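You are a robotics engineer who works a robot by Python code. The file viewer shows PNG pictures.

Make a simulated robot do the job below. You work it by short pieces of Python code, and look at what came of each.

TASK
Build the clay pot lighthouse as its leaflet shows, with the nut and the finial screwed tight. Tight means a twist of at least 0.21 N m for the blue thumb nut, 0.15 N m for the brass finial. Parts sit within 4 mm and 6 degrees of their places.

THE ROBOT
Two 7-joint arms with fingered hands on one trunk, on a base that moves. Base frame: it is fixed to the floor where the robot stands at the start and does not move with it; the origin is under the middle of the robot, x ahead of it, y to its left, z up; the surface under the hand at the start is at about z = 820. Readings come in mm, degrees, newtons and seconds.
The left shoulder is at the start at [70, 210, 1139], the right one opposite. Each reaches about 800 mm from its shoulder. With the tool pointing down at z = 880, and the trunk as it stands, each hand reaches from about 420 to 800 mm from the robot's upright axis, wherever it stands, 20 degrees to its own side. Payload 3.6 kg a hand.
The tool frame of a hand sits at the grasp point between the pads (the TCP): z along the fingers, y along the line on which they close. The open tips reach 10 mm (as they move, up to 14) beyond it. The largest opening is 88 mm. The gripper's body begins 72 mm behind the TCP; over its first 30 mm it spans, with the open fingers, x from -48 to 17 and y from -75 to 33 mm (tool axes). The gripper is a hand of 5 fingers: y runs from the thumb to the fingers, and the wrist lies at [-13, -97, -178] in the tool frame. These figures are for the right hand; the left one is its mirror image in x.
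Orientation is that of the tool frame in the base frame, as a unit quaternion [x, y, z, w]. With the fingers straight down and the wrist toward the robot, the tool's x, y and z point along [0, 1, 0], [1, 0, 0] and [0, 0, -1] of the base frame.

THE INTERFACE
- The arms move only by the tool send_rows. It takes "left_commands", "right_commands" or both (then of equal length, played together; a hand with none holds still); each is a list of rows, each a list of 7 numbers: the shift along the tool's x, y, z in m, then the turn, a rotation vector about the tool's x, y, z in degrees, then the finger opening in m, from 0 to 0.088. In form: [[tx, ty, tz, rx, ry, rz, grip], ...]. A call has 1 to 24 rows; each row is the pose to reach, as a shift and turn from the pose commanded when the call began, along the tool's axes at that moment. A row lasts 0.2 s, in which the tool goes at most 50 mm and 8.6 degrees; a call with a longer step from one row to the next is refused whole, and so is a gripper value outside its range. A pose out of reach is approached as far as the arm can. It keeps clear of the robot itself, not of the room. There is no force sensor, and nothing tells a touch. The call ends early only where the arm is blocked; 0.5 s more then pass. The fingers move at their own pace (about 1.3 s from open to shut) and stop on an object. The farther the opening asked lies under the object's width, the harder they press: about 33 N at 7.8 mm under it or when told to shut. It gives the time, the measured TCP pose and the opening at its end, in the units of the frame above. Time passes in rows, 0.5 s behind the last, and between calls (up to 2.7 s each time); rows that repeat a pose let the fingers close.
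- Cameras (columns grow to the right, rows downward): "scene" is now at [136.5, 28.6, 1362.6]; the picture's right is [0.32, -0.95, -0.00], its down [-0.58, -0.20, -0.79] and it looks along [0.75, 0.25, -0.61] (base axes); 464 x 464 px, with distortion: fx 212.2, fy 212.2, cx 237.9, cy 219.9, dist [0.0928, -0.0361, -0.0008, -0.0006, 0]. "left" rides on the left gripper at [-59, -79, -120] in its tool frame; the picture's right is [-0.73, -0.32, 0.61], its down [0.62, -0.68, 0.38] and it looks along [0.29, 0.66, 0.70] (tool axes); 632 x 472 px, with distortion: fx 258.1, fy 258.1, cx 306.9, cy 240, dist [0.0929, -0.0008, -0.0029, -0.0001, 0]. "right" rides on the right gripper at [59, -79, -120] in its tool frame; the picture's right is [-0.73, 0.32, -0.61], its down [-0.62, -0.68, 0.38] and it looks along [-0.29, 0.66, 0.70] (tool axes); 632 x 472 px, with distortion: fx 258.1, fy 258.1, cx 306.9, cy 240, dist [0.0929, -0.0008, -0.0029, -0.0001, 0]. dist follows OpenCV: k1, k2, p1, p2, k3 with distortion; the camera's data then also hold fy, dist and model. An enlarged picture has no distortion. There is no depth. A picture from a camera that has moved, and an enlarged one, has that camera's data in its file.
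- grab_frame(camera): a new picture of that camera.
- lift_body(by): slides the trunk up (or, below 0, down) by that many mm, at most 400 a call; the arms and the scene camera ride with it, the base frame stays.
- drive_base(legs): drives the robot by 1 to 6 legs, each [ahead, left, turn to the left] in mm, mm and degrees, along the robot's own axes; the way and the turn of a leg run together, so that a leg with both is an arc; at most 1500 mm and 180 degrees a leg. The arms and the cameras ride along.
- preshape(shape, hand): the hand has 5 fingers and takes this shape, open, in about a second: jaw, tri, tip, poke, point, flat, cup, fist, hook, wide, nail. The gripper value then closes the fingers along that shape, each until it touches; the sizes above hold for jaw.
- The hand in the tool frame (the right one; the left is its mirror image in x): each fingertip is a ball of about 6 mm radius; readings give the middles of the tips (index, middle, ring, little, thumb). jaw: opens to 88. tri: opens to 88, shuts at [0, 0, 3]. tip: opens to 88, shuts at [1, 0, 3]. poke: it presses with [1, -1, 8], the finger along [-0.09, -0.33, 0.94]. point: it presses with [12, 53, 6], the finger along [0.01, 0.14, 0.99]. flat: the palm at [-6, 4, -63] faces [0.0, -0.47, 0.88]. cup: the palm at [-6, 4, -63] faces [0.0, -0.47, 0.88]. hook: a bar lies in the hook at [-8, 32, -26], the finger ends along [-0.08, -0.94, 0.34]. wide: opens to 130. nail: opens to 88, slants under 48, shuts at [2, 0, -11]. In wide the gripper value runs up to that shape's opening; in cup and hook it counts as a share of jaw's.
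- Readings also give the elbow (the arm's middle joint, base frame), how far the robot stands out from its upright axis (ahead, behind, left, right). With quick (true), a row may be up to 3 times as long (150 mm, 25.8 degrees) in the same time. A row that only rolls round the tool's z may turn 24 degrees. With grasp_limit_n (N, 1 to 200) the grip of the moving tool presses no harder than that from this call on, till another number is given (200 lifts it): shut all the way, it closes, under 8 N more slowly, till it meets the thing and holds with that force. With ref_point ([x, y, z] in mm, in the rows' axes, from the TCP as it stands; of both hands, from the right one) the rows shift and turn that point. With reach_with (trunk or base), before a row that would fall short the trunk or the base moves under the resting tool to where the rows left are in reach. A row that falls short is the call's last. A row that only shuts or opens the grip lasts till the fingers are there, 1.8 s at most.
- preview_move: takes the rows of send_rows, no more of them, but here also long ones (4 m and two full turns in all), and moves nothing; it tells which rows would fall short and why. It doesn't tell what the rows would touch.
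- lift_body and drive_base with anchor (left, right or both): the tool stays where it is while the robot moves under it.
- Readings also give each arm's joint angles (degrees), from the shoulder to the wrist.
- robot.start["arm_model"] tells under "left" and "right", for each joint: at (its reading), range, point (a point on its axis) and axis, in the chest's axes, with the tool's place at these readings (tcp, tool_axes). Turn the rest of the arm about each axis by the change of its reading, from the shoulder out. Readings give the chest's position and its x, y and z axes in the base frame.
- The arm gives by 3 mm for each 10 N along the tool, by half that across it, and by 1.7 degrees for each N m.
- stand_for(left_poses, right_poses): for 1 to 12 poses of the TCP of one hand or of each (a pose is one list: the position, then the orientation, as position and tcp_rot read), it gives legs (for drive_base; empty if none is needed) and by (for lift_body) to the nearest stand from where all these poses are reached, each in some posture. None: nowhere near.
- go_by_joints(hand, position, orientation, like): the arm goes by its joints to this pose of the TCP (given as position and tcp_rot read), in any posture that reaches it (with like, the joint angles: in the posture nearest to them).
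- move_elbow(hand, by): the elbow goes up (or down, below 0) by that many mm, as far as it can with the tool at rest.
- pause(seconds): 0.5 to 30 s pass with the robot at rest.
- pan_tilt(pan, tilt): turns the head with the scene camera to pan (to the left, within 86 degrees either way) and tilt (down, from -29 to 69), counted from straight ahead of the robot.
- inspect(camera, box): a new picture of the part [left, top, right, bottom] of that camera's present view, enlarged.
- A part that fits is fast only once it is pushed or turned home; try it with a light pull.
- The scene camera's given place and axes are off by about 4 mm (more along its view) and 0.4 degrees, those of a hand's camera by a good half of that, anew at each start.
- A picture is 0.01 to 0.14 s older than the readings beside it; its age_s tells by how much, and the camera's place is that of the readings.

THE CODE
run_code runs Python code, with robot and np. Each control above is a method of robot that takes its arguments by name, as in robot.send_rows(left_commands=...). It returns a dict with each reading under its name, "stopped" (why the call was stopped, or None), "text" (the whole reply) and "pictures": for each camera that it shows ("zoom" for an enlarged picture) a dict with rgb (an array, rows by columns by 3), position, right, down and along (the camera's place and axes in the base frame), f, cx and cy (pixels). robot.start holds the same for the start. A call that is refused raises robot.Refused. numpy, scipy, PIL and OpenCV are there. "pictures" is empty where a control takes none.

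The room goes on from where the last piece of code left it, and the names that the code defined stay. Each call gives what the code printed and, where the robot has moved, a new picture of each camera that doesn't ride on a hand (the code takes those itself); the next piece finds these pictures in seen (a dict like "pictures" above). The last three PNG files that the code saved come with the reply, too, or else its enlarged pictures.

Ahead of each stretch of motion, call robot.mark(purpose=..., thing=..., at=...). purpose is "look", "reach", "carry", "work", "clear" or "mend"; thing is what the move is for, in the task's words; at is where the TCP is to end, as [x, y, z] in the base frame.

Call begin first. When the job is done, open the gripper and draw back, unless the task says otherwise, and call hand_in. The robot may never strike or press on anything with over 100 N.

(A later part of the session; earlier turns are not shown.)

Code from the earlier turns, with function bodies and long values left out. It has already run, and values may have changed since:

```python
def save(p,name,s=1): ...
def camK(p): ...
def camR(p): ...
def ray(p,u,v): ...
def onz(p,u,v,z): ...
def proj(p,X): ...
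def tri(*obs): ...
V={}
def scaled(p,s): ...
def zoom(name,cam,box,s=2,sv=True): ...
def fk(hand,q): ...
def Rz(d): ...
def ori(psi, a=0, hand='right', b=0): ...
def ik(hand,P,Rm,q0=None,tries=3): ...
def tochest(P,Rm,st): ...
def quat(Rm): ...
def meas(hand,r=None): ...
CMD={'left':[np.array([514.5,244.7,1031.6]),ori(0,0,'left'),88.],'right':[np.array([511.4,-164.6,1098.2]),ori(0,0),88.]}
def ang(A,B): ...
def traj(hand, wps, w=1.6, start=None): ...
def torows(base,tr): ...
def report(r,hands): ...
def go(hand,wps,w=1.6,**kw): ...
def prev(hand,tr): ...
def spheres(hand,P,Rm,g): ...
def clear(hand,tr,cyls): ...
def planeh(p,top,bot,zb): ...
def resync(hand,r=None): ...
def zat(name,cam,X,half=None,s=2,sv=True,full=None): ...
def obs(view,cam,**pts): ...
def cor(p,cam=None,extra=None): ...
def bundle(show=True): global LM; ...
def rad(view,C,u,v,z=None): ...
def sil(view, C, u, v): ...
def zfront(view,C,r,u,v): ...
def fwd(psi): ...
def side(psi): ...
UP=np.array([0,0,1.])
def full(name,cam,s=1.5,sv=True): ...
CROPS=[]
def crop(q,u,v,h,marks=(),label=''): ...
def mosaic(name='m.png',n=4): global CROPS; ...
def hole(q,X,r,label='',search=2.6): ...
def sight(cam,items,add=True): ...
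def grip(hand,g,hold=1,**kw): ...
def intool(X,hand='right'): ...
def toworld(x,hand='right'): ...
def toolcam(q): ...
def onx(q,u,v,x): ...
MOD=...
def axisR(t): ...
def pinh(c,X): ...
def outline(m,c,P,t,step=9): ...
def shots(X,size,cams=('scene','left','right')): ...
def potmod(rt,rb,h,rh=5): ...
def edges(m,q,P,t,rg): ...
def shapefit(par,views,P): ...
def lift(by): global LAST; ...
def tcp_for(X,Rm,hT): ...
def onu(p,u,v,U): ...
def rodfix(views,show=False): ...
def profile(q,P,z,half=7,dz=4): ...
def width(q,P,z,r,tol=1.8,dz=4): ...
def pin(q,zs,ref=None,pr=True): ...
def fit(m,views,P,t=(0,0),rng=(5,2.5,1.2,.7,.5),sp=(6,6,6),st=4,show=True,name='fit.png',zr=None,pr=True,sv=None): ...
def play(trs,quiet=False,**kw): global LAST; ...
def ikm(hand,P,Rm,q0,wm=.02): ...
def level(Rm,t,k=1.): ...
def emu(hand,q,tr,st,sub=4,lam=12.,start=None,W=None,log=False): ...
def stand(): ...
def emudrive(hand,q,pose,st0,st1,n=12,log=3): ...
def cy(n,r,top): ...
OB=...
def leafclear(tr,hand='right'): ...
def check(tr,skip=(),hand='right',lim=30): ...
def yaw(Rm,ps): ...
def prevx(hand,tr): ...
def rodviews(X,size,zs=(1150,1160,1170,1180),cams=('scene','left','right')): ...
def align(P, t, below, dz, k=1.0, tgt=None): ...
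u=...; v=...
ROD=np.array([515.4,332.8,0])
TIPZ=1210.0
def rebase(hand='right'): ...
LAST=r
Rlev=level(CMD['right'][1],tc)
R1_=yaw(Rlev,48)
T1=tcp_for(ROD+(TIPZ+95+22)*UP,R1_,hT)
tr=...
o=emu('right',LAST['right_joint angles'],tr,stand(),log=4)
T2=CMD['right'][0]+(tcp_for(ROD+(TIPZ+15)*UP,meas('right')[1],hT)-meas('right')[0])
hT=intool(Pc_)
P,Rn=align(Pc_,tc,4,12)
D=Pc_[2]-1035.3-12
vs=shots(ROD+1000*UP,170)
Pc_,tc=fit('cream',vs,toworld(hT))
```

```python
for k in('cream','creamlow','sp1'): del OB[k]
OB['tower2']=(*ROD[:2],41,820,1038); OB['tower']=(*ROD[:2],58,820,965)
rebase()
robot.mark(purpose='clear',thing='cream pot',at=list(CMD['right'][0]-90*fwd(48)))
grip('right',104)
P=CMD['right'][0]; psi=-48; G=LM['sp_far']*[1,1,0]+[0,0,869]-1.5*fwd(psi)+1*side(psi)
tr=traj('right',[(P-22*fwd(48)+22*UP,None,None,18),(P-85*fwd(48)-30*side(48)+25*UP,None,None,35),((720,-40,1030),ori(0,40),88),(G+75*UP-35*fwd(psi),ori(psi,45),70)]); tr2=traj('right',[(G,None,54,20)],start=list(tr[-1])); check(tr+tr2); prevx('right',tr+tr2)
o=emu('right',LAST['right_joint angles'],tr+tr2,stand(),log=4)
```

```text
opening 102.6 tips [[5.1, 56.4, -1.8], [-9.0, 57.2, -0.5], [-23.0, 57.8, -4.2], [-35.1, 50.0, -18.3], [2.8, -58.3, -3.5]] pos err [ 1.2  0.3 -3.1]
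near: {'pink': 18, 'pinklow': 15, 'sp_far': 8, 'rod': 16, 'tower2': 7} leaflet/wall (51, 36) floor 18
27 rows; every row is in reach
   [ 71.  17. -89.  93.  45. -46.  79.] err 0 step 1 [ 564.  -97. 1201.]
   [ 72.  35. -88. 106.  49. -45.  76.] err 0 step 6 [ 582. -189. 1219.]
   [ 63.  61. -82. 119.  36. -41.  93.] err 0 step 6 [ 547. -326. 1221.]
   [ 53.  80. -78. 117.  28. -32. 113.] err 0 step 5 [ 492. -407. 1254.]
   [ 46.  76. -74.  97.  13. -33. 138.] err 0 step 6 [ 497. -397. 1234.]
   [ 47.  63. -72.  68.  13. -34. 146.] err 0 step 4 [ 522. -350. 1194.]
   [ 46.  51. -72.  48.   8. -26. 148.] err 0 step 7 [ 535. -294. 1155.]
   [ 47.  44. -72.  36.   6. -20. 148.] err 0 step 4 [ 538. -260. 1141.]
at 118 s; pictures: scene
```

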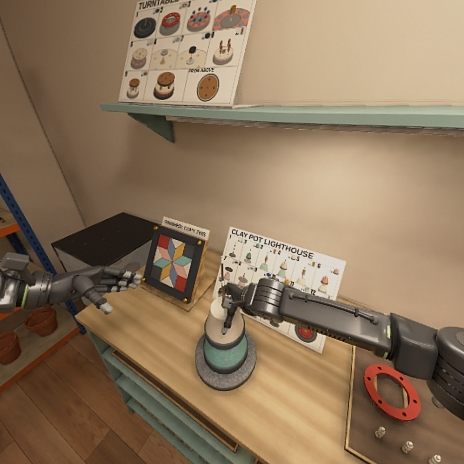

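```python
robot.mark(purpose='reach',thing='second spacer',at=list(G))
play({'right':tr})
r=robot.preshape(shape='tri',hand='right'); LAST=r; CMD['right'][2]=88
vs=shots(ROD+1000*UP,170,('scene','left')); Pc_,tc=fit('cream',vs,ROD+1038*UP)
sight('right',dict(sp_far=4.8)); mosaic(); bundle(show=['sp_far']);
zat('a','right',LM['gal'],90); zat('b','left',LM['gal']);
```

```text
right t 123.5 pos [ 923.8 -209.8  941.9] err [-1.2  0.5 -2.1] rot err [-0.02, -0.11, 0.09] open 68.1 q [46.3, 63.8, -71.9, 68.5, 12.6, -33.9, 146.9] elb [530.4, -349.2, 1192.8]
stopped: None | chest [126.8, -33.2, 1299.6] base [121.9, -33.9, 29.7]
fit [515.43, 332.85, 1038.04] tilt [-0.04, 0.06] ['scene 173/197 [-0.2 -0.2  0.1]', 'left 196/248 [ 0.1  0.1 -0.1]']
rms px 0.48 worst [('finial', 'r1', [1.0, -2.0]), ('finial', 't2', [0.0, 2.0]), ('peg', 'h1', [-2.0, -1.0]), ('lamp', 't2', [1.0, -0.0])]
scene [-1.33, 0.29, 4.84, 0.26, -0.04, 0.17] +- [1.21, 1.07, 1.26, 0.1, 0.11, 0.09]
left [-0.37, -0.31, 0.83, 0.11, -0.02, -0.31] +- [1.32, 1.02, 1.07, 0.11, 0.11, 0.13]
right [2.24, 3.32, -2.46, 0.12, 0.21, 0.13] +- [0.59, 0.74, 1.28, 0.08, 0.08, 0.07]
sp_far [ 953.2 -185.4  891.4] +- [1.2 0.7 1.3]
at 125 s; pictures: scene, m.png, a.png, b.png
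```

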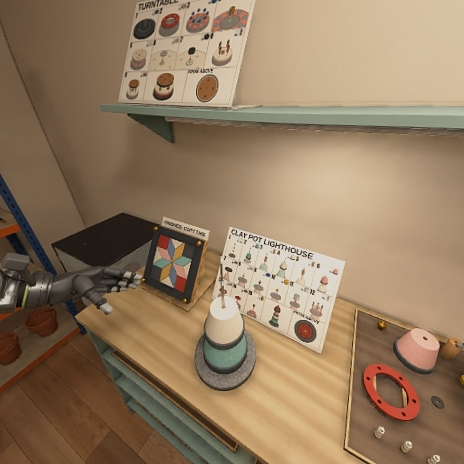

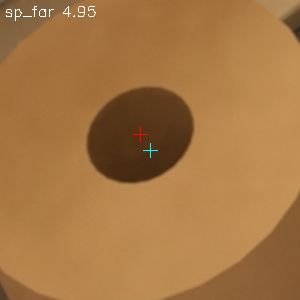

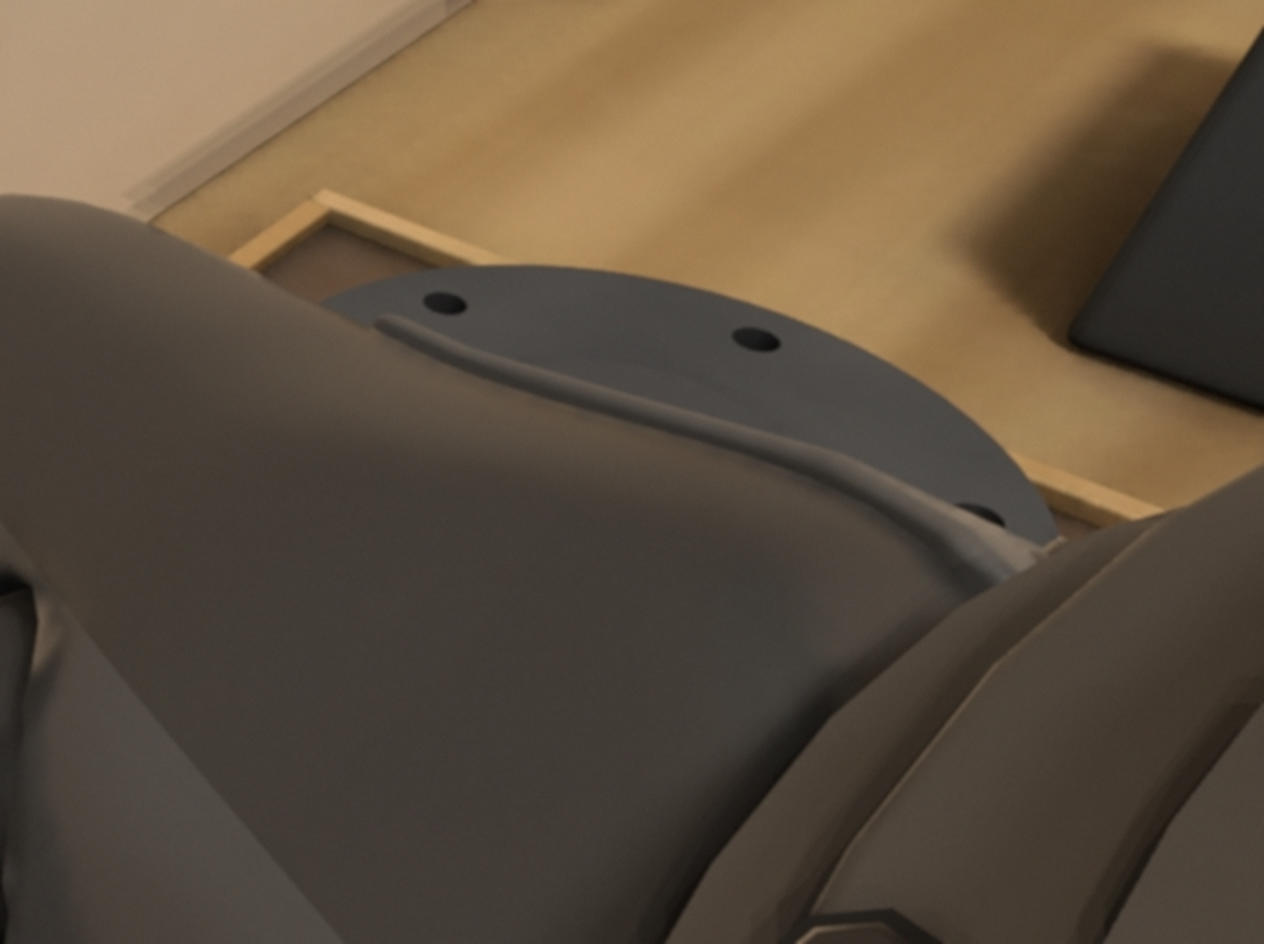

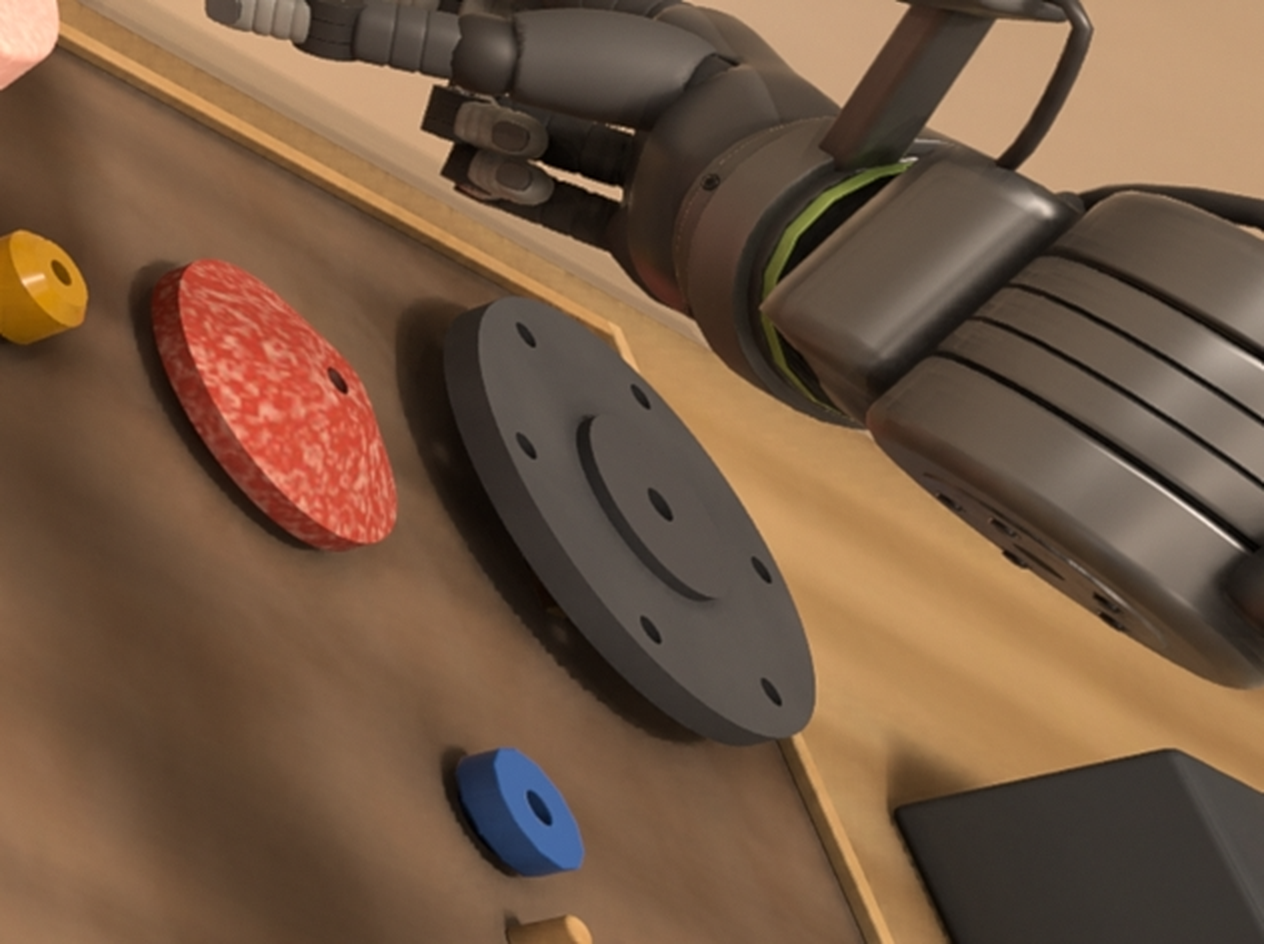

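```python
V['b']['cam']='left'; obs('b','left',gal=(660,503),g5=(526,445),g6=(526,334),g1=(640,396),g2=(762,569),g3=(771,690),g4=(652,629),roof=(338,380),nut=(539,806),lamp=(62,271)); bundle(show=['sp_far','gal','g4','roof','nut','lamp'])
rebase(); G=LM['sp_far']*[1,1,0]+[0,0,868]-2*fwd(psi)+.5*side(psi)
go('right',[(G+15*UP-6*fwd(psi),None,54,22),(G,None,50,12)])
s=sight('right',dict(sp_far=4.8)); CROPS.clear(); q,uv=s['sp_far']; hT=intool(onz(cor(q),*uv,LM['sp_far'][2])); print(hT)
assert abs(hT[1])<2.5
grip('right',0,grasp_limit_n=12)
robot.mark(purpose='carry',thing='second spacer',at=[515,333,1078])
go('right',[(CMD['right'][0]+30*UP,None,None,15),(CMD['right'][0]+110*UP-30*side(0),None,None,30)]); print(LAST['right_fingertips'])
MOD['spacer']=dict(pieces=[[(15.85,0),(15.85,-64)]],circ=[(4.8,0),(15.85,0)])
vs=shots(toworld(hT)-30*UP,100,('left','right')); Ps,ts=fit('spacer',vs,toworld(hT)); print(intool(Ps))
```

```text
rms px 0.48 worst [('finial', 'r1', [1.0, -2.0]), ('finial', 't2', [0.0, 2.0]), ('peg', 'h1', [-2.0, -1.0]), ('peg', 't1', [1.0, 1.0])]
scene [-1.67, 0.29, 4.7, 0.27, -0.01, 0.15] +- [1.07, 1.04, 1.22, 0.09, 0.1, 0.08]
left [-0.38, -0.19, 0.73, 0.16, -0.03, -0.33] +- [1.26, 1.0, 1.04, 0.1, 0.09, 0.1]
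right [2.24, 3.22, -2.6, 0.11, 0.21, 0.12] +- [0.58, 0.72, 1.26, 0.08, 0.08, 0.07]
g4 [ 906.7 -446.4  852.1] +- [1.2 0.8 1.4]
gal [ 955.1 -463.1  855.9] +- [1.3 0.8 1.4]
lamp [ 886.2 -227.1  849.9] +- [1.1 0.6 1.2]
nut [ 826.9 -390.1  842. ] +- [1.1 0.7 1.3]
roof [ 911.2 -325.5  855.8] +- [1.1 0.7 1.3]
sp_far [ 953.1 -185.4  891.5] +- [1.1 0.7 1.2]
right t 126.4 pos [ 953.1 -187.3  867.9] err [ 1.2 -0.1 -0.1] rot err [0.12, -0.06, 0.03] open 48.6 q [46.4, 43.7, -69.6, 35.7, 6.1, -19.8, 146.8] elb [543.0, -258.1, 1142.0]
stopped: None | chest [126.8, -33.0, 1299.6] base [121.8, -33.9, 29.7]
[ 18.   -0.8 -15.5]
opening 27.1 tips [[6.6, 17.3, 4.0], [-7.2, 19.1, 2.8], [-21.1, -5.7, -48.8], [-30.5, -5.7, -53.4], [0.3, -19.9, 1.9]] pos err [ 1.3 -0.2 -0.1]
right t 129.9 pos [ 923.2 -188.   978.3] err [ 1.3 -0.8  0.3] rot err [0.01, 0.06, -0.13] open 25.7 q [49.7, 65.7, -71.0, 75.6, 16.9, -40.6, 142.5] elb [529.7, -351.3, 1208.8]
stopped: None | chest [128.1, -32.7, 1298.3] base [121.8, -33.9, 29.7]
[[7.0, 17.4, 3.3], [-8.6, 19.3, 3.3], [-20.7, -5.4, -55.2], [-31.1, -4.3, -58.9], [0.3, -19.9, 1.9]]
fit [919.64, -188.63, 1002.48] tilt [4.22, -3.38] ['left 131/169 [ 0.1 -0.3 -1.9]', 'right 273/404 [-0.1  0.   0.4]']
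[ 14.9  -1.9 -19.3]
at 130 s; pictures: scene, fit.png
```

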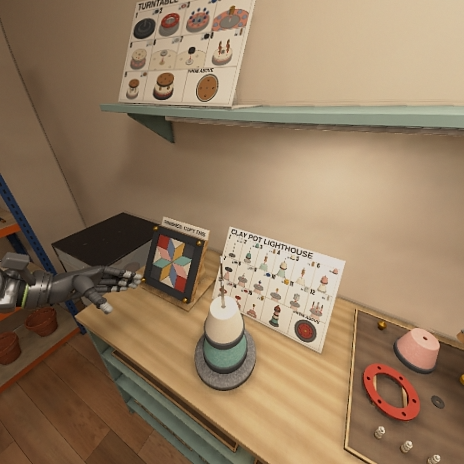

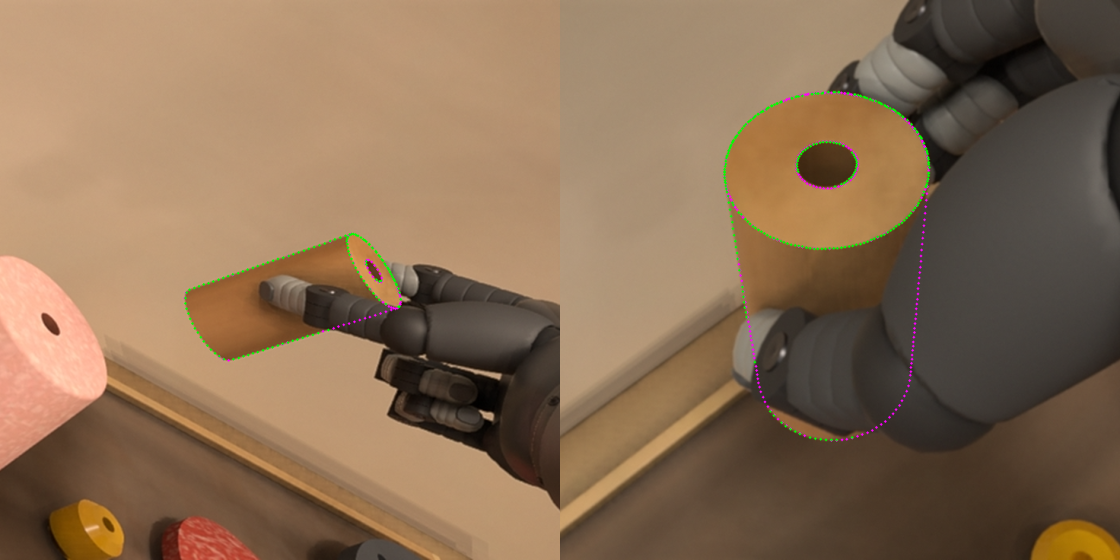

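```python
del OB['sp_far']
def safe(tr,maxstep=12,log=False):
    o=emu('right',LAST['right_joint angles'],tr,stand(),log=log); a,b=max(x[2] for x in o),max(x[1] for x in o); print('emu step %.1f err %.1f end'%(a,b),o[-1][0].round()); prevx('right',tr); assert a<maxstep and b<2
hT=intool(Ps); Rlev=level(CMD['right'][1],ts,1.2)
R1_=yaw(Rlev,48); T1=tcp_for(ROD+(TIPZ+64+12)*UP,R1_,hT)
tr=traj('right',[((740,-20,1070),yaw(Rlev,0),None),((600,235,1266),yaw(Rlev,37),None),(T1,R1_,None,25)],w=2.5); safe(tr); check(tr)
play({'right':tr})
vs=rodviews(ROD+1240*UP,130,cams=('scene','left')); Ps,ts=fit('spacer',vs,toworld(hT),sv=[[.2]*3,[.2]*3]); print(intool(Ps),'bottom',Ps+axisR(ts)@[0,0,-64]-ROD)
```

```text
emu step 7.7 err 0.0 end [ 89.  19. -72.  95.  73. -58.  74.]
23 rows; every row is in reach
near: {} leaflet/wall (85, 84) floor 131
right t 135.7 pos [ 519.3  335.5 1260.6] err [ 2.6  0.7 -1.1] rot err [-0.1, -0.24, -0.22] open 24.2 q [89.4, 19.4, -72.9, 95.1, 73.3, -57.4, 73.4] elb [588.9, -97.6, 1307.0]
stopped: None | chest [127.3, -31.8, 1300.3] base [121.9, -33.9, 29.7]
pin scene 0.27 n 4 spread 0.07
pin left 0.56 n 4 spread 0.05
fit [520.46, 333.97, 1283.83] tilt [2.0, 0.97] ['scene 169/226 [-0.1 -0.2 -0.3]', 'left 124/158 [0.1 0.2 0.3]']
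[ 12.9   0.1 -19.4] bottom [   4.     3.4 1219.9]
at 136 s; pictures: scene, fit.png
```

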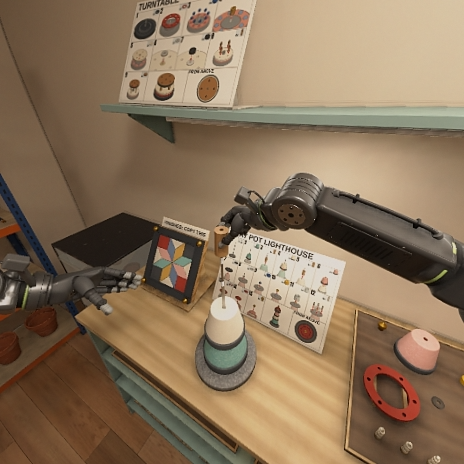

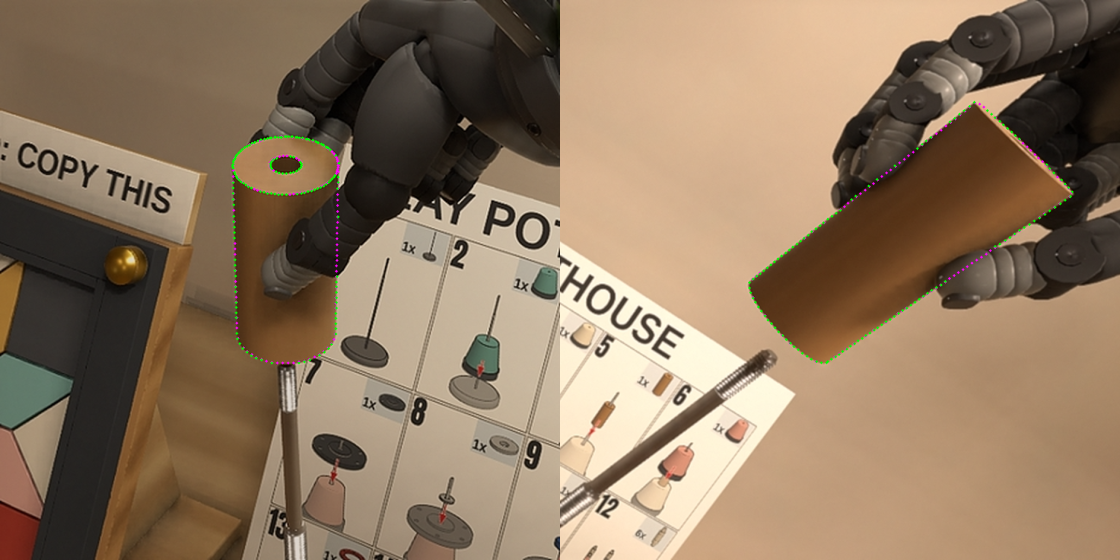

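```python
hT=intool(Ps); P,Rn=align(Ps,ts,64,4)
go('right',[(P,Rn,None,5,1.5)])
vs=rodviews(ROD+1235*UP,130,cams=('scene','left')); Ps,ts=fit('spacer',vs,toworld(hT),sv=[[.2]*3,[.2]*3],show=False); B=Ps+axisR(ts)@[0,0,-64]-ROD; print(intool(Ps),'bottom',B)
if np.linalg.norm(B[:2])<1.8 and np.linalg.norm(ts)<1.5:
    hT=intool(Ps); P,Rn=align(Ps,ts,64,2); z0=B[2]-2
    go('right',[(P,Rn,None,3,1),(P-(z0-1200)*UP,None,None,7),(P-(z0-1143)*UP,None,None,18),(P-(z0-1127)*UP,None,None,7),(P-(z0-1060)*UP,None,None,18)])
    vs=shots(ROD+1095*UP,120,('scene','left')); Ps,ts=fit('spacer',vs,toworld(hT)); print(intool(Ps),hT)
```

```text
right t 136.9 pos [ 514.9  333.3 1256.7] err [ 2.9  0.5 -1. ] rot err [-0.03, 0.15, -0.27] open 24.2 q [90.3, 18.8, -73.5, 95.5, 73.3, -59.5, 74.1] elb [587.9, -95.3, 1311.8]
stopped: None | chest [127.2, -31.7, 1300.3] base [121.9, -33.9, 29.7]
pin scene 0.29 n 4 spread 0.1
pin left 0.47 n 4 spread 0.05
fit [514.74, 333.07, 1281.03] tilt [0.12, 0.23] ['scene 179/230 [-0.1 -0.2 -0.3]', 'left 126/162 [0.1 0.2 0.3]']
[ 14.5  -0.2 -19.6] bottom [  -0.9    0.4 1217. ]
right t 140.3 pos [ 515.   333.2 1099.3] err [ 2.2  0.7 -1.3] rot err [0.05, 0.28, -0.28] open 23.8 q [75.4, 20.7, -83.1, 96.9, 56.6, -46.3, 77.1] elb [585.5, -107.8, 1227.4]
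stopped: None | chest [126.9, -30.2, 1298.3] base [121.9, -33.9, 29.7]
fit [515.0, 332.5, 1124.26] tilt [-0.52, 0.54] ['scene 146/193 [-0.6 -1.1  0.1]', 'left 257/323 [ 0.4  0.7 -0. ]']
[ 14.5  -0.5 -20.3] [ 14.5  -0.2 -19.6]
at 140 s; pictures: scene, fit.png
```

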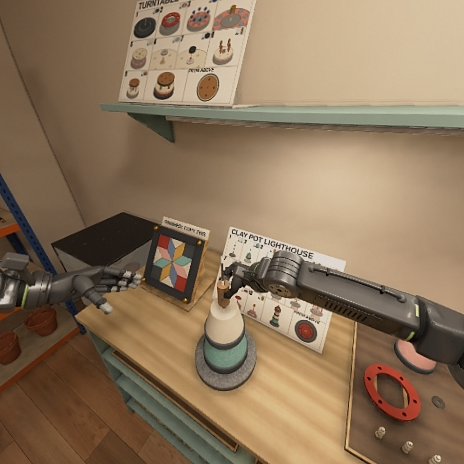

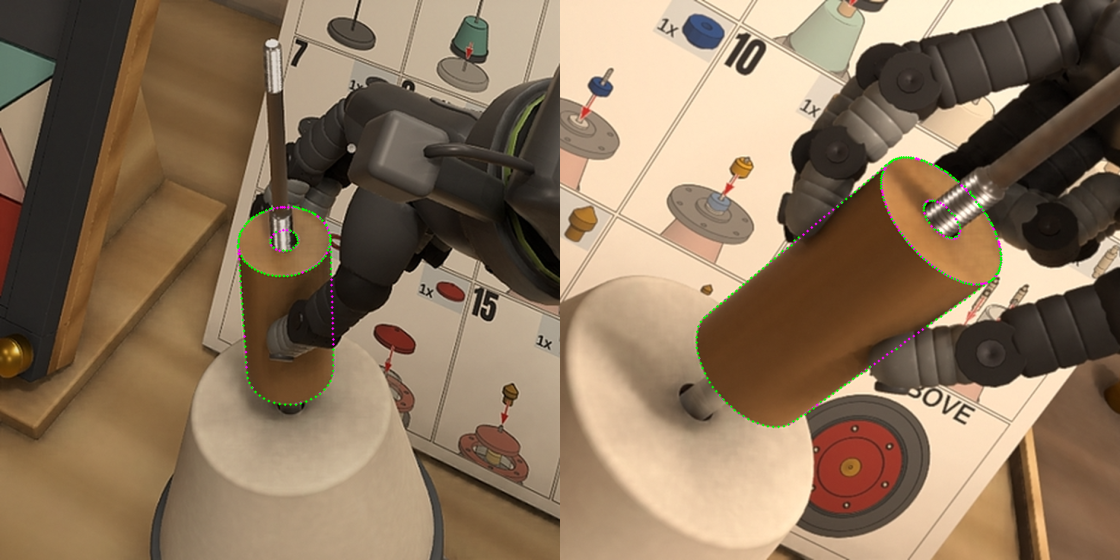

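```python
P=CMD['right'][0]; d=Ps[2]-1102+0.8
go('right',[(P-(d-7)*UP,None,None,12),(P-d*UP,None,None,4)])
vs=shots(ROD+1070*UP,120,('scene','left')); Ps,ts=fit('spacer',vs,ROD+1102*UP,show=False); assert Ps[2]<1103.5
OB['sp2']=(*ROD[:2],16,820,1102); rebase()
robot.mark(purpose='clear',thing='second spacer',at=list(CMD['right'][0]-80*fwd(48)))
grip('right',56,grasp_limit_n=25)
P=CMD['right'][0]; psi=-20; G=LM['pink']-15*UP+3*fwd(psi)+0*side(psi)
tr=traj('right',[(P-25*fwd(48)+6*UP,None,60,18),(P-85*fwd(48)-30*side(48)+5*UP,None,70,35),((720,10,1010),ori(10,33),88),(G+50*UP-15*fwd(psi),ori(psi,32),88)]); check(tr); safe(tr)
robot.mark(purpose='reach',thing='pink pot',at=list(G))
play({'right':tr})
r=robot.preshape(shape='jaw',hand='right'); LAST=r; CMD['right'][2]=88
sight('right',dict(pink=5)); bundle(show=['pink']); q=zat('fz','right',LM['finial'],sv=False); u,v=proj(cor(q),LM['finial'])[0]; crop(q,u,v,300,[((u,v),(0,255,255))],'%.0f %.0f'%(u,v)); mosaic()
```

```text
right t 141.4 pos [ 515.6  332.5 1079.5] err [ 2.8 -0.   1.9] rot err [0.19, 0.22, -0.21] open 23.9 q [73.0, 20.5, -83.8, 95.8, 54.4, -44.5, 76.8] elb [576.8, -108.5, 1215.3]
stopped: None | chest [126.5, -30.7, 1298.4] base [121.9, -33.9, 29.7]
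fit [515.13, 332.63, 1103.83] tilt [-0.35, 0.08] ['scene 133/185 [-0.4 -0.9 -0.1]', 'left 255/330 [0.2 0.6 0.1]']
Traceback (most recent call last):
  File "code70", line 3, in <module>
    vs=shots(ROD+1070*UP,120,('scene','left')); Ps,ts=fit('spacer',vs,ROD+1102*UP,show=False); assert Ps[2]<1103.5
                                                                                                      ^^^^^^^^^^^^
AssertionError
at 141 s; pictures: scene, 417_zoom.png, 419_zoom.png
```

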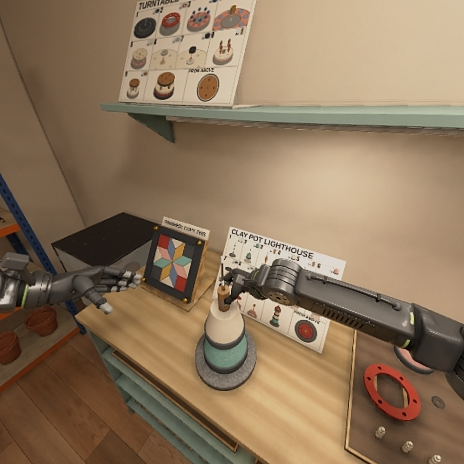

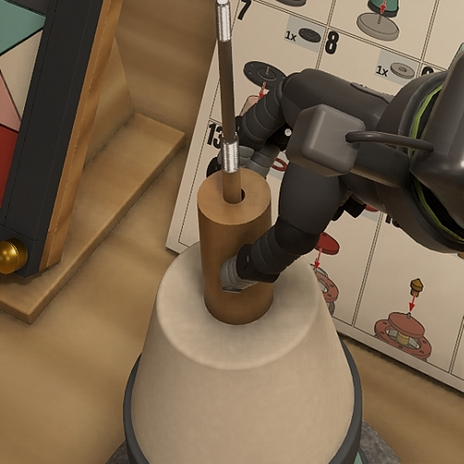

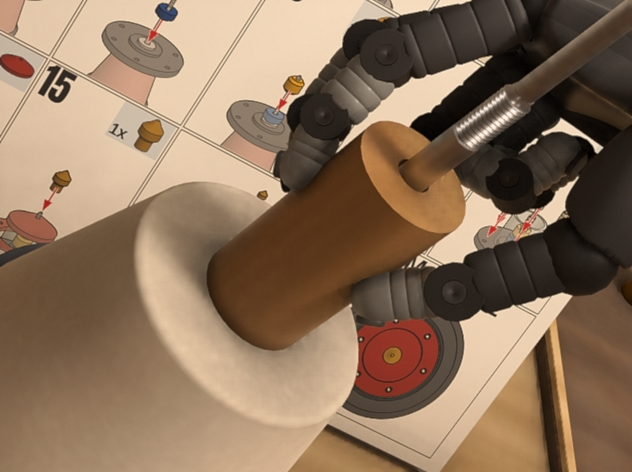

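```python
OB['sp2']=(*ROD[:2],16,820,1103); rebase()
robot.mark(purpose='clear',thing='second spacer',at=list(CMD['right'][0]-80*fwd(48)))
grip('right',56,grasp_limit_n=25)
P=CMD['right'][0]; psi=-20; G=LM['pink']-15*UP+3*fwd(psi)+0*side(psi)
tr=traj('right',[(P-25*fwd(48)+6*UP,None,60,18),(P-85*fwd(48)-30*side(48)+5*UP,None,70,35),((720,10,1010),ori(10,33),88),(G+50*UP-15*fwd(psi),ori(psi,32),88)]); check(tr); safe(tr)
robot.mark(purpose='reach',thing='pink pot',at=list(G))
play({'right':tr})
r=robot.preshape(shape='jaw',hand='right'); LAST=r; CMD['right'][2]=88
vs=shots(ROD+1070*UP,120,('scene','left')); Ps,ts=fit('spacer',vs,ROD+1102*UP,show=False)
sight('right',dict(pink=5)); bundle(show=['pink']); q=zat('fz','right',LM['finial'],sv=False); u,v=proj(cor(q),LM['finial'])[0]; crop(q,u,v,300,[((u,v),(0,255,255))],'%.0f %.0f'%(u,v)); mosaic()
```

```text
opening 56.3 tips [[7.4, 33.8, 2.6], [-8.0, 34.2, 2.8], [-21.2, -6.5, -47.0], [-31.3, -6.4, -53.0], [-0.5, -35.4, 3.1]] pos err [ 0.  -0.3 -2. ]
near: {'pink': 20, 'rod': 24, 'tower2': 22, 'sp2': 12} leaflet/wall (34, 72) floor 107
emu step 6.8 err 0.0 end [ 54.  65. -77.  78.  37. -31. 104.]
18 rows; every row is in reach
right t 148.0 pos [ 876.  -120.1  951.2] err [-0.3 -0.8 -2.6] rot err [-0.01, 0.26, -0.1] open 81.0 q [52.7, 65.4, -75.4, 79.0, 36.2, -31.6, 104.4] elb [535.2, -351.0, 1212.3]
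stopped: None | chest [127.3, -32.5, 1297.9] base [121.9, -33.9, 29.7]
fit [514.69, 331.62, 1102.81] tilt [-0.19, -0.01] ['scene 137/186 [ 0.2 -0.   0.7]', 'left 276/327 [-0.1 -0.  -0.4]']
rms px 0.49 worst [('finial', 'r1', [1.0, -2.0]), ('finial', 't2', [0.0, 2.0]), ('peg', 'h1', [-2.0, -1.0]), ('peg', 't1', [1.0, 1.0])]
scene [-1.47, 0.27, 4.79, 0.28, -0.01, 0.16] +- [1.06, 1.03, 1.21, 0.09, 0.1, 0.08]
left [-0.08, -0.18, 0.9, 0.16, -0.02, -0.32] +- [1.23, 0.99, 1.03, 0.1, 0.09, 0.1]
right [2.39, 3.23, -2.71, 0.13, 0.22, 0.13] +- [0.57, 0.7, 1.23, 0.07, 0.08, 0.07]
pink [ 879.8 -108.4  919.3] +- [1.  0.6 1.2]
at 149 s; pictures: scene, m.png
```

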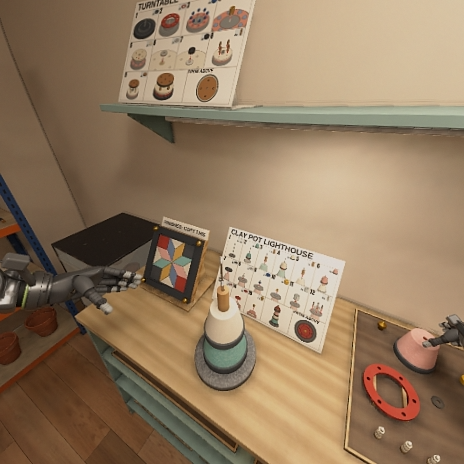

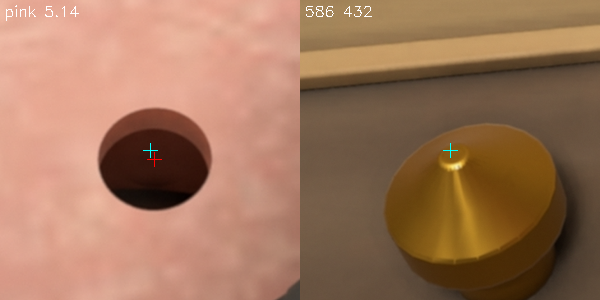

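```python
obs('fz','right',finial=(594,444)); bundle(show=['pink','finial']); rebase()
G=LM['pink']-16*UP+3*fwd(psi)+1*side(psi)
go('right',[(G,ori(psi,32),88,16)])
s=sight('right',dict(pink=5)); CROPS.clear(); q,uv=s['pink']; hT=intool(onz(cor(q),*uv,LM['pink'][2])); print(hT)
grip('right',46,hold=2)
robot.mark(purpose='carry',thing='pink pot',at=[515,333,1093])
go('right',[(CMD['right'][0]+22*UP,None,None,7)]); print(LAST['right_fingertips'])
vs=shots(toworld(hT)-35*UP,130); Pc_,tc=fit('pink',vs,toworld(hT)-1*UP); print(intool(Pc_))
```

```text
rms px 0.48 worst [('finial', 't2', [1.0, 2.0]), ('finial', 's1', [2.0, 2.0]), ('peg', 'h1', [-2.0, -1.0]), ('finial', 'r1', [1.0, -2.0])]
scene [-1.69, 0.19, 4.76, 0.28, 0.01, 0.15] +- [1.04, 1.02, 1.2, 0.09, 0.09, 0.08]
left [-0.18, -0.31, 0.89, 0.15, -0.02, -0.33] +- [1.23, 0.99, 1.03, 0.1, 0.09, 0.1]
right [2.42, 3.14, -2.79, 0.13, 0.22, 0.13] +- [0.57, 0.69, 1.23, 0.07, 0.08, 0.07]
finial [920.3 -17.1 863.2] +- [1.2 0.7 1.3]
pink [ 880.1 -108.3  919.2] +- [1.  0.6 1.2]
right t 150.6 pos [ 880.8 -105.1  902.3] err [-1.2  0.7 -0.9] rot err [0.06, 0.3, 0.01] open 85.8 q [51.2, 58.5, -77.9, 69.8, 31.5, -26.9, 108.5] elb [541.9, -320.1, 1186.0]
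stopped: None | chest [127.9, -33.3, 1295.8] base [121.9, -33.9, 29.7]
[  6.2  -0.8 -16.1]
opening 64.9 tips [[5.9, 36.0, 3.2], [-9.9, 38.8, 2.7], [-22.0, 36.7, 0.4], [-36.0, 34.2, -10.4], [0.6, -38.9, 2.9]] pos err [-1.5  0.8 -0.4]
right t 153.6 pos [ 880.2 -106.8  925.3] err [-1.8 -1.   0.1] rot err [-0.01, 0.26, -0.1] open 64.8 q [52.9, 61.0, -77.5, 73.7, 33.7, -29.6, 106.8] elb [541.0, -332.9, 1198.4]
stopped: None | chest [128.4, -33.4, 1295.8] base [121.9, -33.9, 29.7]
[[5.9, 36.0, 3.2], [-9.1, 38.7, 3.7], [-24.3, 36.6, 0.5], [-36.0, 34.2, -10.4], [-0.7, -38.2, 3.6]]
fit [877.83, -108.99, 940.77] tilt [0.12, -0.86] ['scene 147/185 [-0.5 -1.3 -0.3]', 'left 132/168 [-1.4 -1.4 -0.6]', 'right 183/281 [0.4 0.6 0.2]']
[  5.7  -1.5 -14.6]
at 154 s; pictures: scene, fit.png
```

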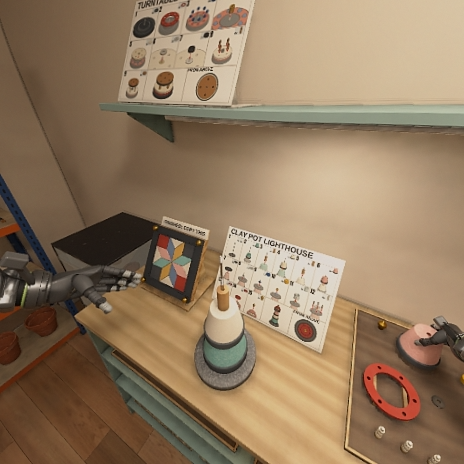

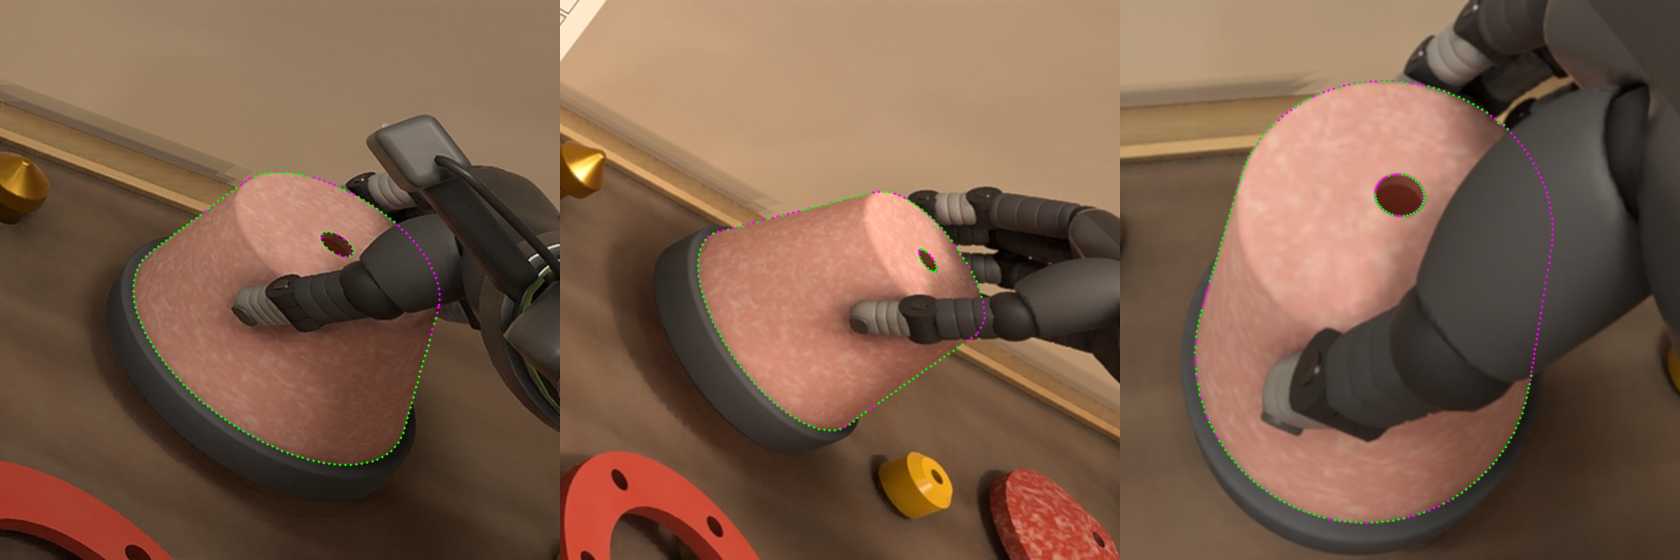

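```python
for k in('pink','pinklow'): del OB[k]
hT=intool(Pc_); Rlev=level(CMD['right'][1],tc); P=CMD['right'][0]
R1_=yaw(Rlev,48); T1=tcp_for(ROD+(TIPZ+92+22)*UP,R1_,hT); T2=tcp_for(ROD+(TIPZ+18)*UP,R1_,hT)
tr=traj('right',[(P+45*UP-10*side(0),None,None,20),((700,0,1090),yaw(Rlev,8),None,36),((600,200,1298),yaw(Rlev,36),None,36),(T1,R1_,None,26),(T1-8*UP,None,None,8),(T2,None,None,22)],w=2.5); safe(tr); check(tr)
print('rim z near rod',[(round(np.linalg.norm(p[:2]-T1[:2])),round(p[2]-78)) for p,R,g in tr if np.linalg.norm(p[:2]-T1[:2])<90])
play({'right':tr})
vs=rodviews(ROD+1185*UP,160,zs=(1108,1112),cams=('scene','left'))+shots(ROD+1185*UP,140,('right',)); Pc_,tc=fit('pink',vs,toworld(hT),sv=[[.5]*3,[.3]*3,[.8]*3]); print(intool(Pc_),Pc_-ROD)
```

```text
emu step 6.9 err 0.0 end [ 87.  17. -75.  95.  68. -62.  74.]
31 rows; every row is in reach
near: {'rod': 17} leaflet/wall (93, 78) floor 83
rim z near rod [(71, 1226), (45, 1228), (21, 1228), (6, 1225), (0, 1214), (0, 1195), (0, 1173), (0, 1153), (0, 1140), (0, 1135)]
right t 161.7 pos [ 514.4  337.7 1212.6] err [0.2 2.  0.1] rot err [-0.1, 0.13, -0.26] open 61.9 q [89.4, 17.1, -77.9, 94.9, 70.0, -59.7, 74.3] elb [585.2, -83.2, 1300.1]
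stopped: None | chest [126.9, -29.8, 1296.7] base [121.9, -33.9, 29.7]
pin scene -2.13 n 1 spread 0.0
pin left -2.03 n 1 spread 0.0
fit [516.65, 337.17, 1224.87] tilt [2.04, 1.96] ['scene 156/205 [-1.1 -1.1 -0.1]', 'left 84/223 [0.3 0.7 0. ]', 'right 173/264 [ 0.5 -2.3 -0. ]']
[  4.7   0.9 -11.5] [   1.3    4.4 1224.9]
at 162 s; pictures: scene, fit.png
```

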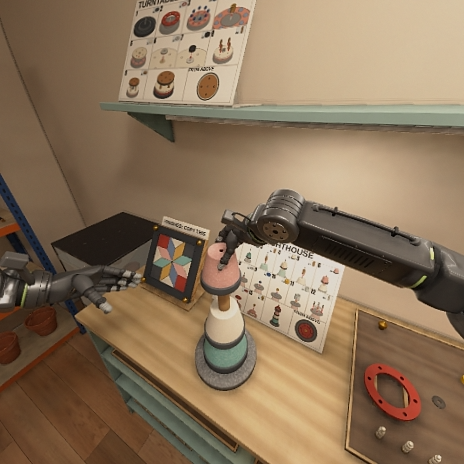

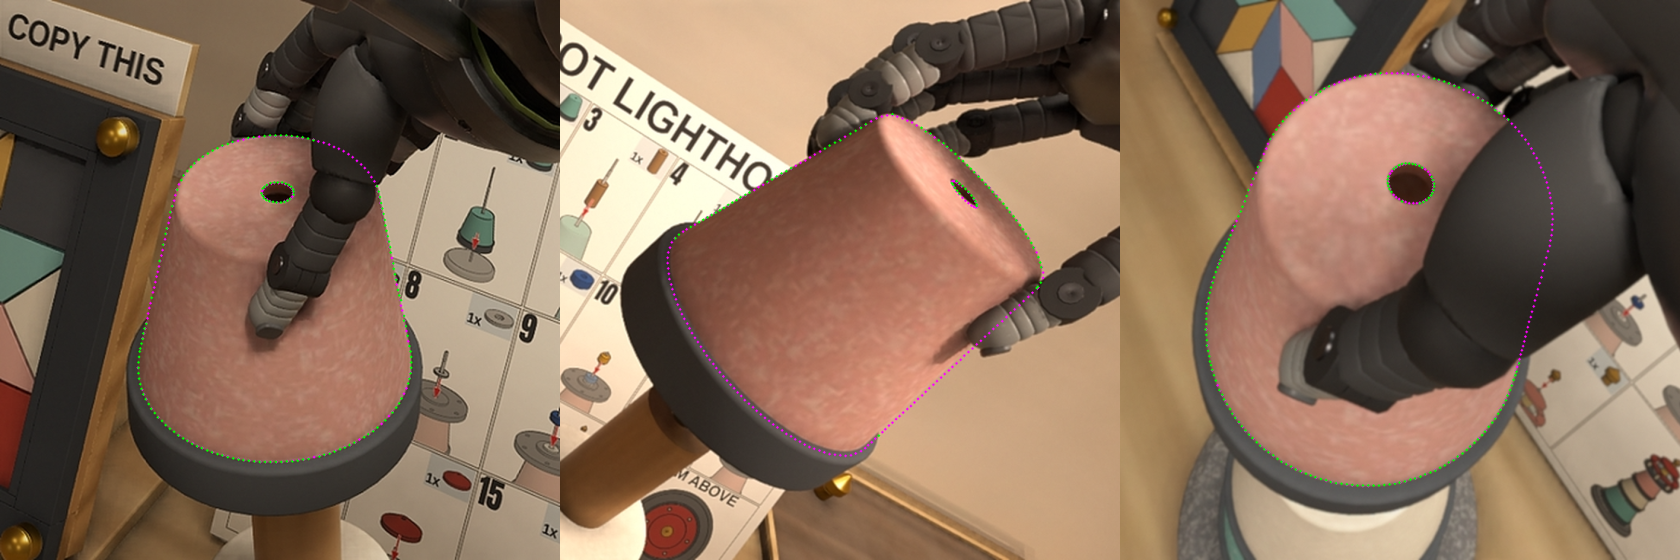

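```python
def refoff(q,mod,P,zr=None):
    X,_=fit(mod,[q],P,(0,0),rng=(2.5,1.2,.7,.5),sp=(2,2,2),st=.05,show=False,pr=False,sv=[[.01]*3],zr=zr); n=np.cross(UP,np.array(P)-q['position']); n/=np.linalg.norm(n); return float((X-P)@n),n
CREAM=np.array([515.43,332.85,1038.04])
vs=shots(ROD+1185*UP,160); rf=shots(ROD+1020*UP,170,('scene','left'))
for i,q in enumerate(rf):
    o,n=refoff(q,'cream',CREAM); print(q['cam'],'cream',round(o,2),'spacer',[np.round(width(q,ROD,z,15.85,3,2)[:2],2).tolist() for z in(1050,1060,1070)]); vs[i]['position']=vs[i]['position']-o*n
Pc_,tc=fit('pink',vs,Pc_-[1,2,0],tc,rng=(3,2,1.2,.7,.5),sv=[[.3]*3,[.3]*3,[.8]*3]); print(intool(Pc_),Pc_-ROD)
```

```text
scene cream -0.25 spacer [[-0.67, 15.98], [-0.65, 15.95], [-0.65, 15.95]]
left cream 0.99 spacer [[0.55, 15.75], [0.58, 15.73], [0.15, 16.2]]
fit [516.94, 334.75, 1224.79] tilt [2.07, 1.97] ['scene 165/205 [-0.2 -0.1  0.1]', 'left 88/222 [ 0.2  0.1 -0.2]', 'right 155/233 [0.1 0.1 0.2]']
[  3.1  -0.7 -12.4] [   1.5    1.9 1224.8]
at 162 s; pictures: fit.png
```

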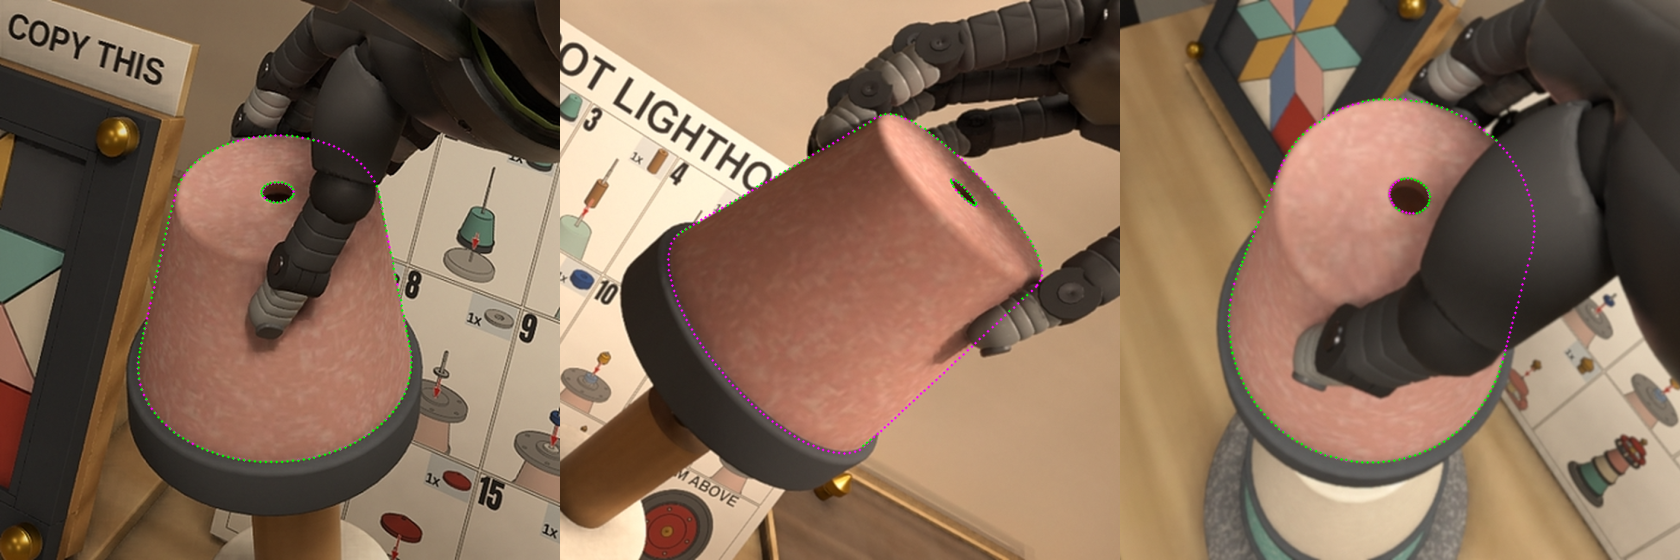

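```python
P,Rn=align(Pc_,tc,4,4); hT=intool(Pc_)
go('right',[(P,Rn,None,3,1.3),(P-22*UP,None,None,7),(P-74*UP,None,None,18),(P-92*UP,None,None,7)])
vs=rodviews(ROD+1100*UP,160,zs=(1160,1170,1180,1186),cams=('scene','left'))+shots(ROD+1100*UP,140,('right',)); Pc_,tc=fit('pink',vs,toworld(hT),sv=[[.3]*3,[.3]*3,[1]*3]); print(intool(Pc_),Pc_-ROD)
```

```text
right t 164.6 pos [ 513.5  335.4 1115. ] err [ 0.4  2.1 -1.3] rot err [-0.17, 0.0, -0.04] open 59.7 q [81.7, 17.3, -84.8, 96.0, 59.0, -54.5, 77.1] elb [581.3, -87.1, 1255.3]
stopped: None | chest [128.0, -30.2, 1296.3] base [121.9, -33.9, 29.7]
pin scene 0.14 n 2 spread 0.02
pin left 0.8 n 3 spread 0.05
fit [516.42, 332.22, 1128.38] tilt [0.0, 0.79] ['scene 112/191 [-0.6  0.  -0.1]', 'left 140/227 [ 0.7 -0.   0. ]', 'right 159/257 [-0.5  0.2  0.5]']
[  2.6  -0.7 -13.8] [   1.    -0.6 1128.4]
at 165 s; pictures: scene, fit.png
```

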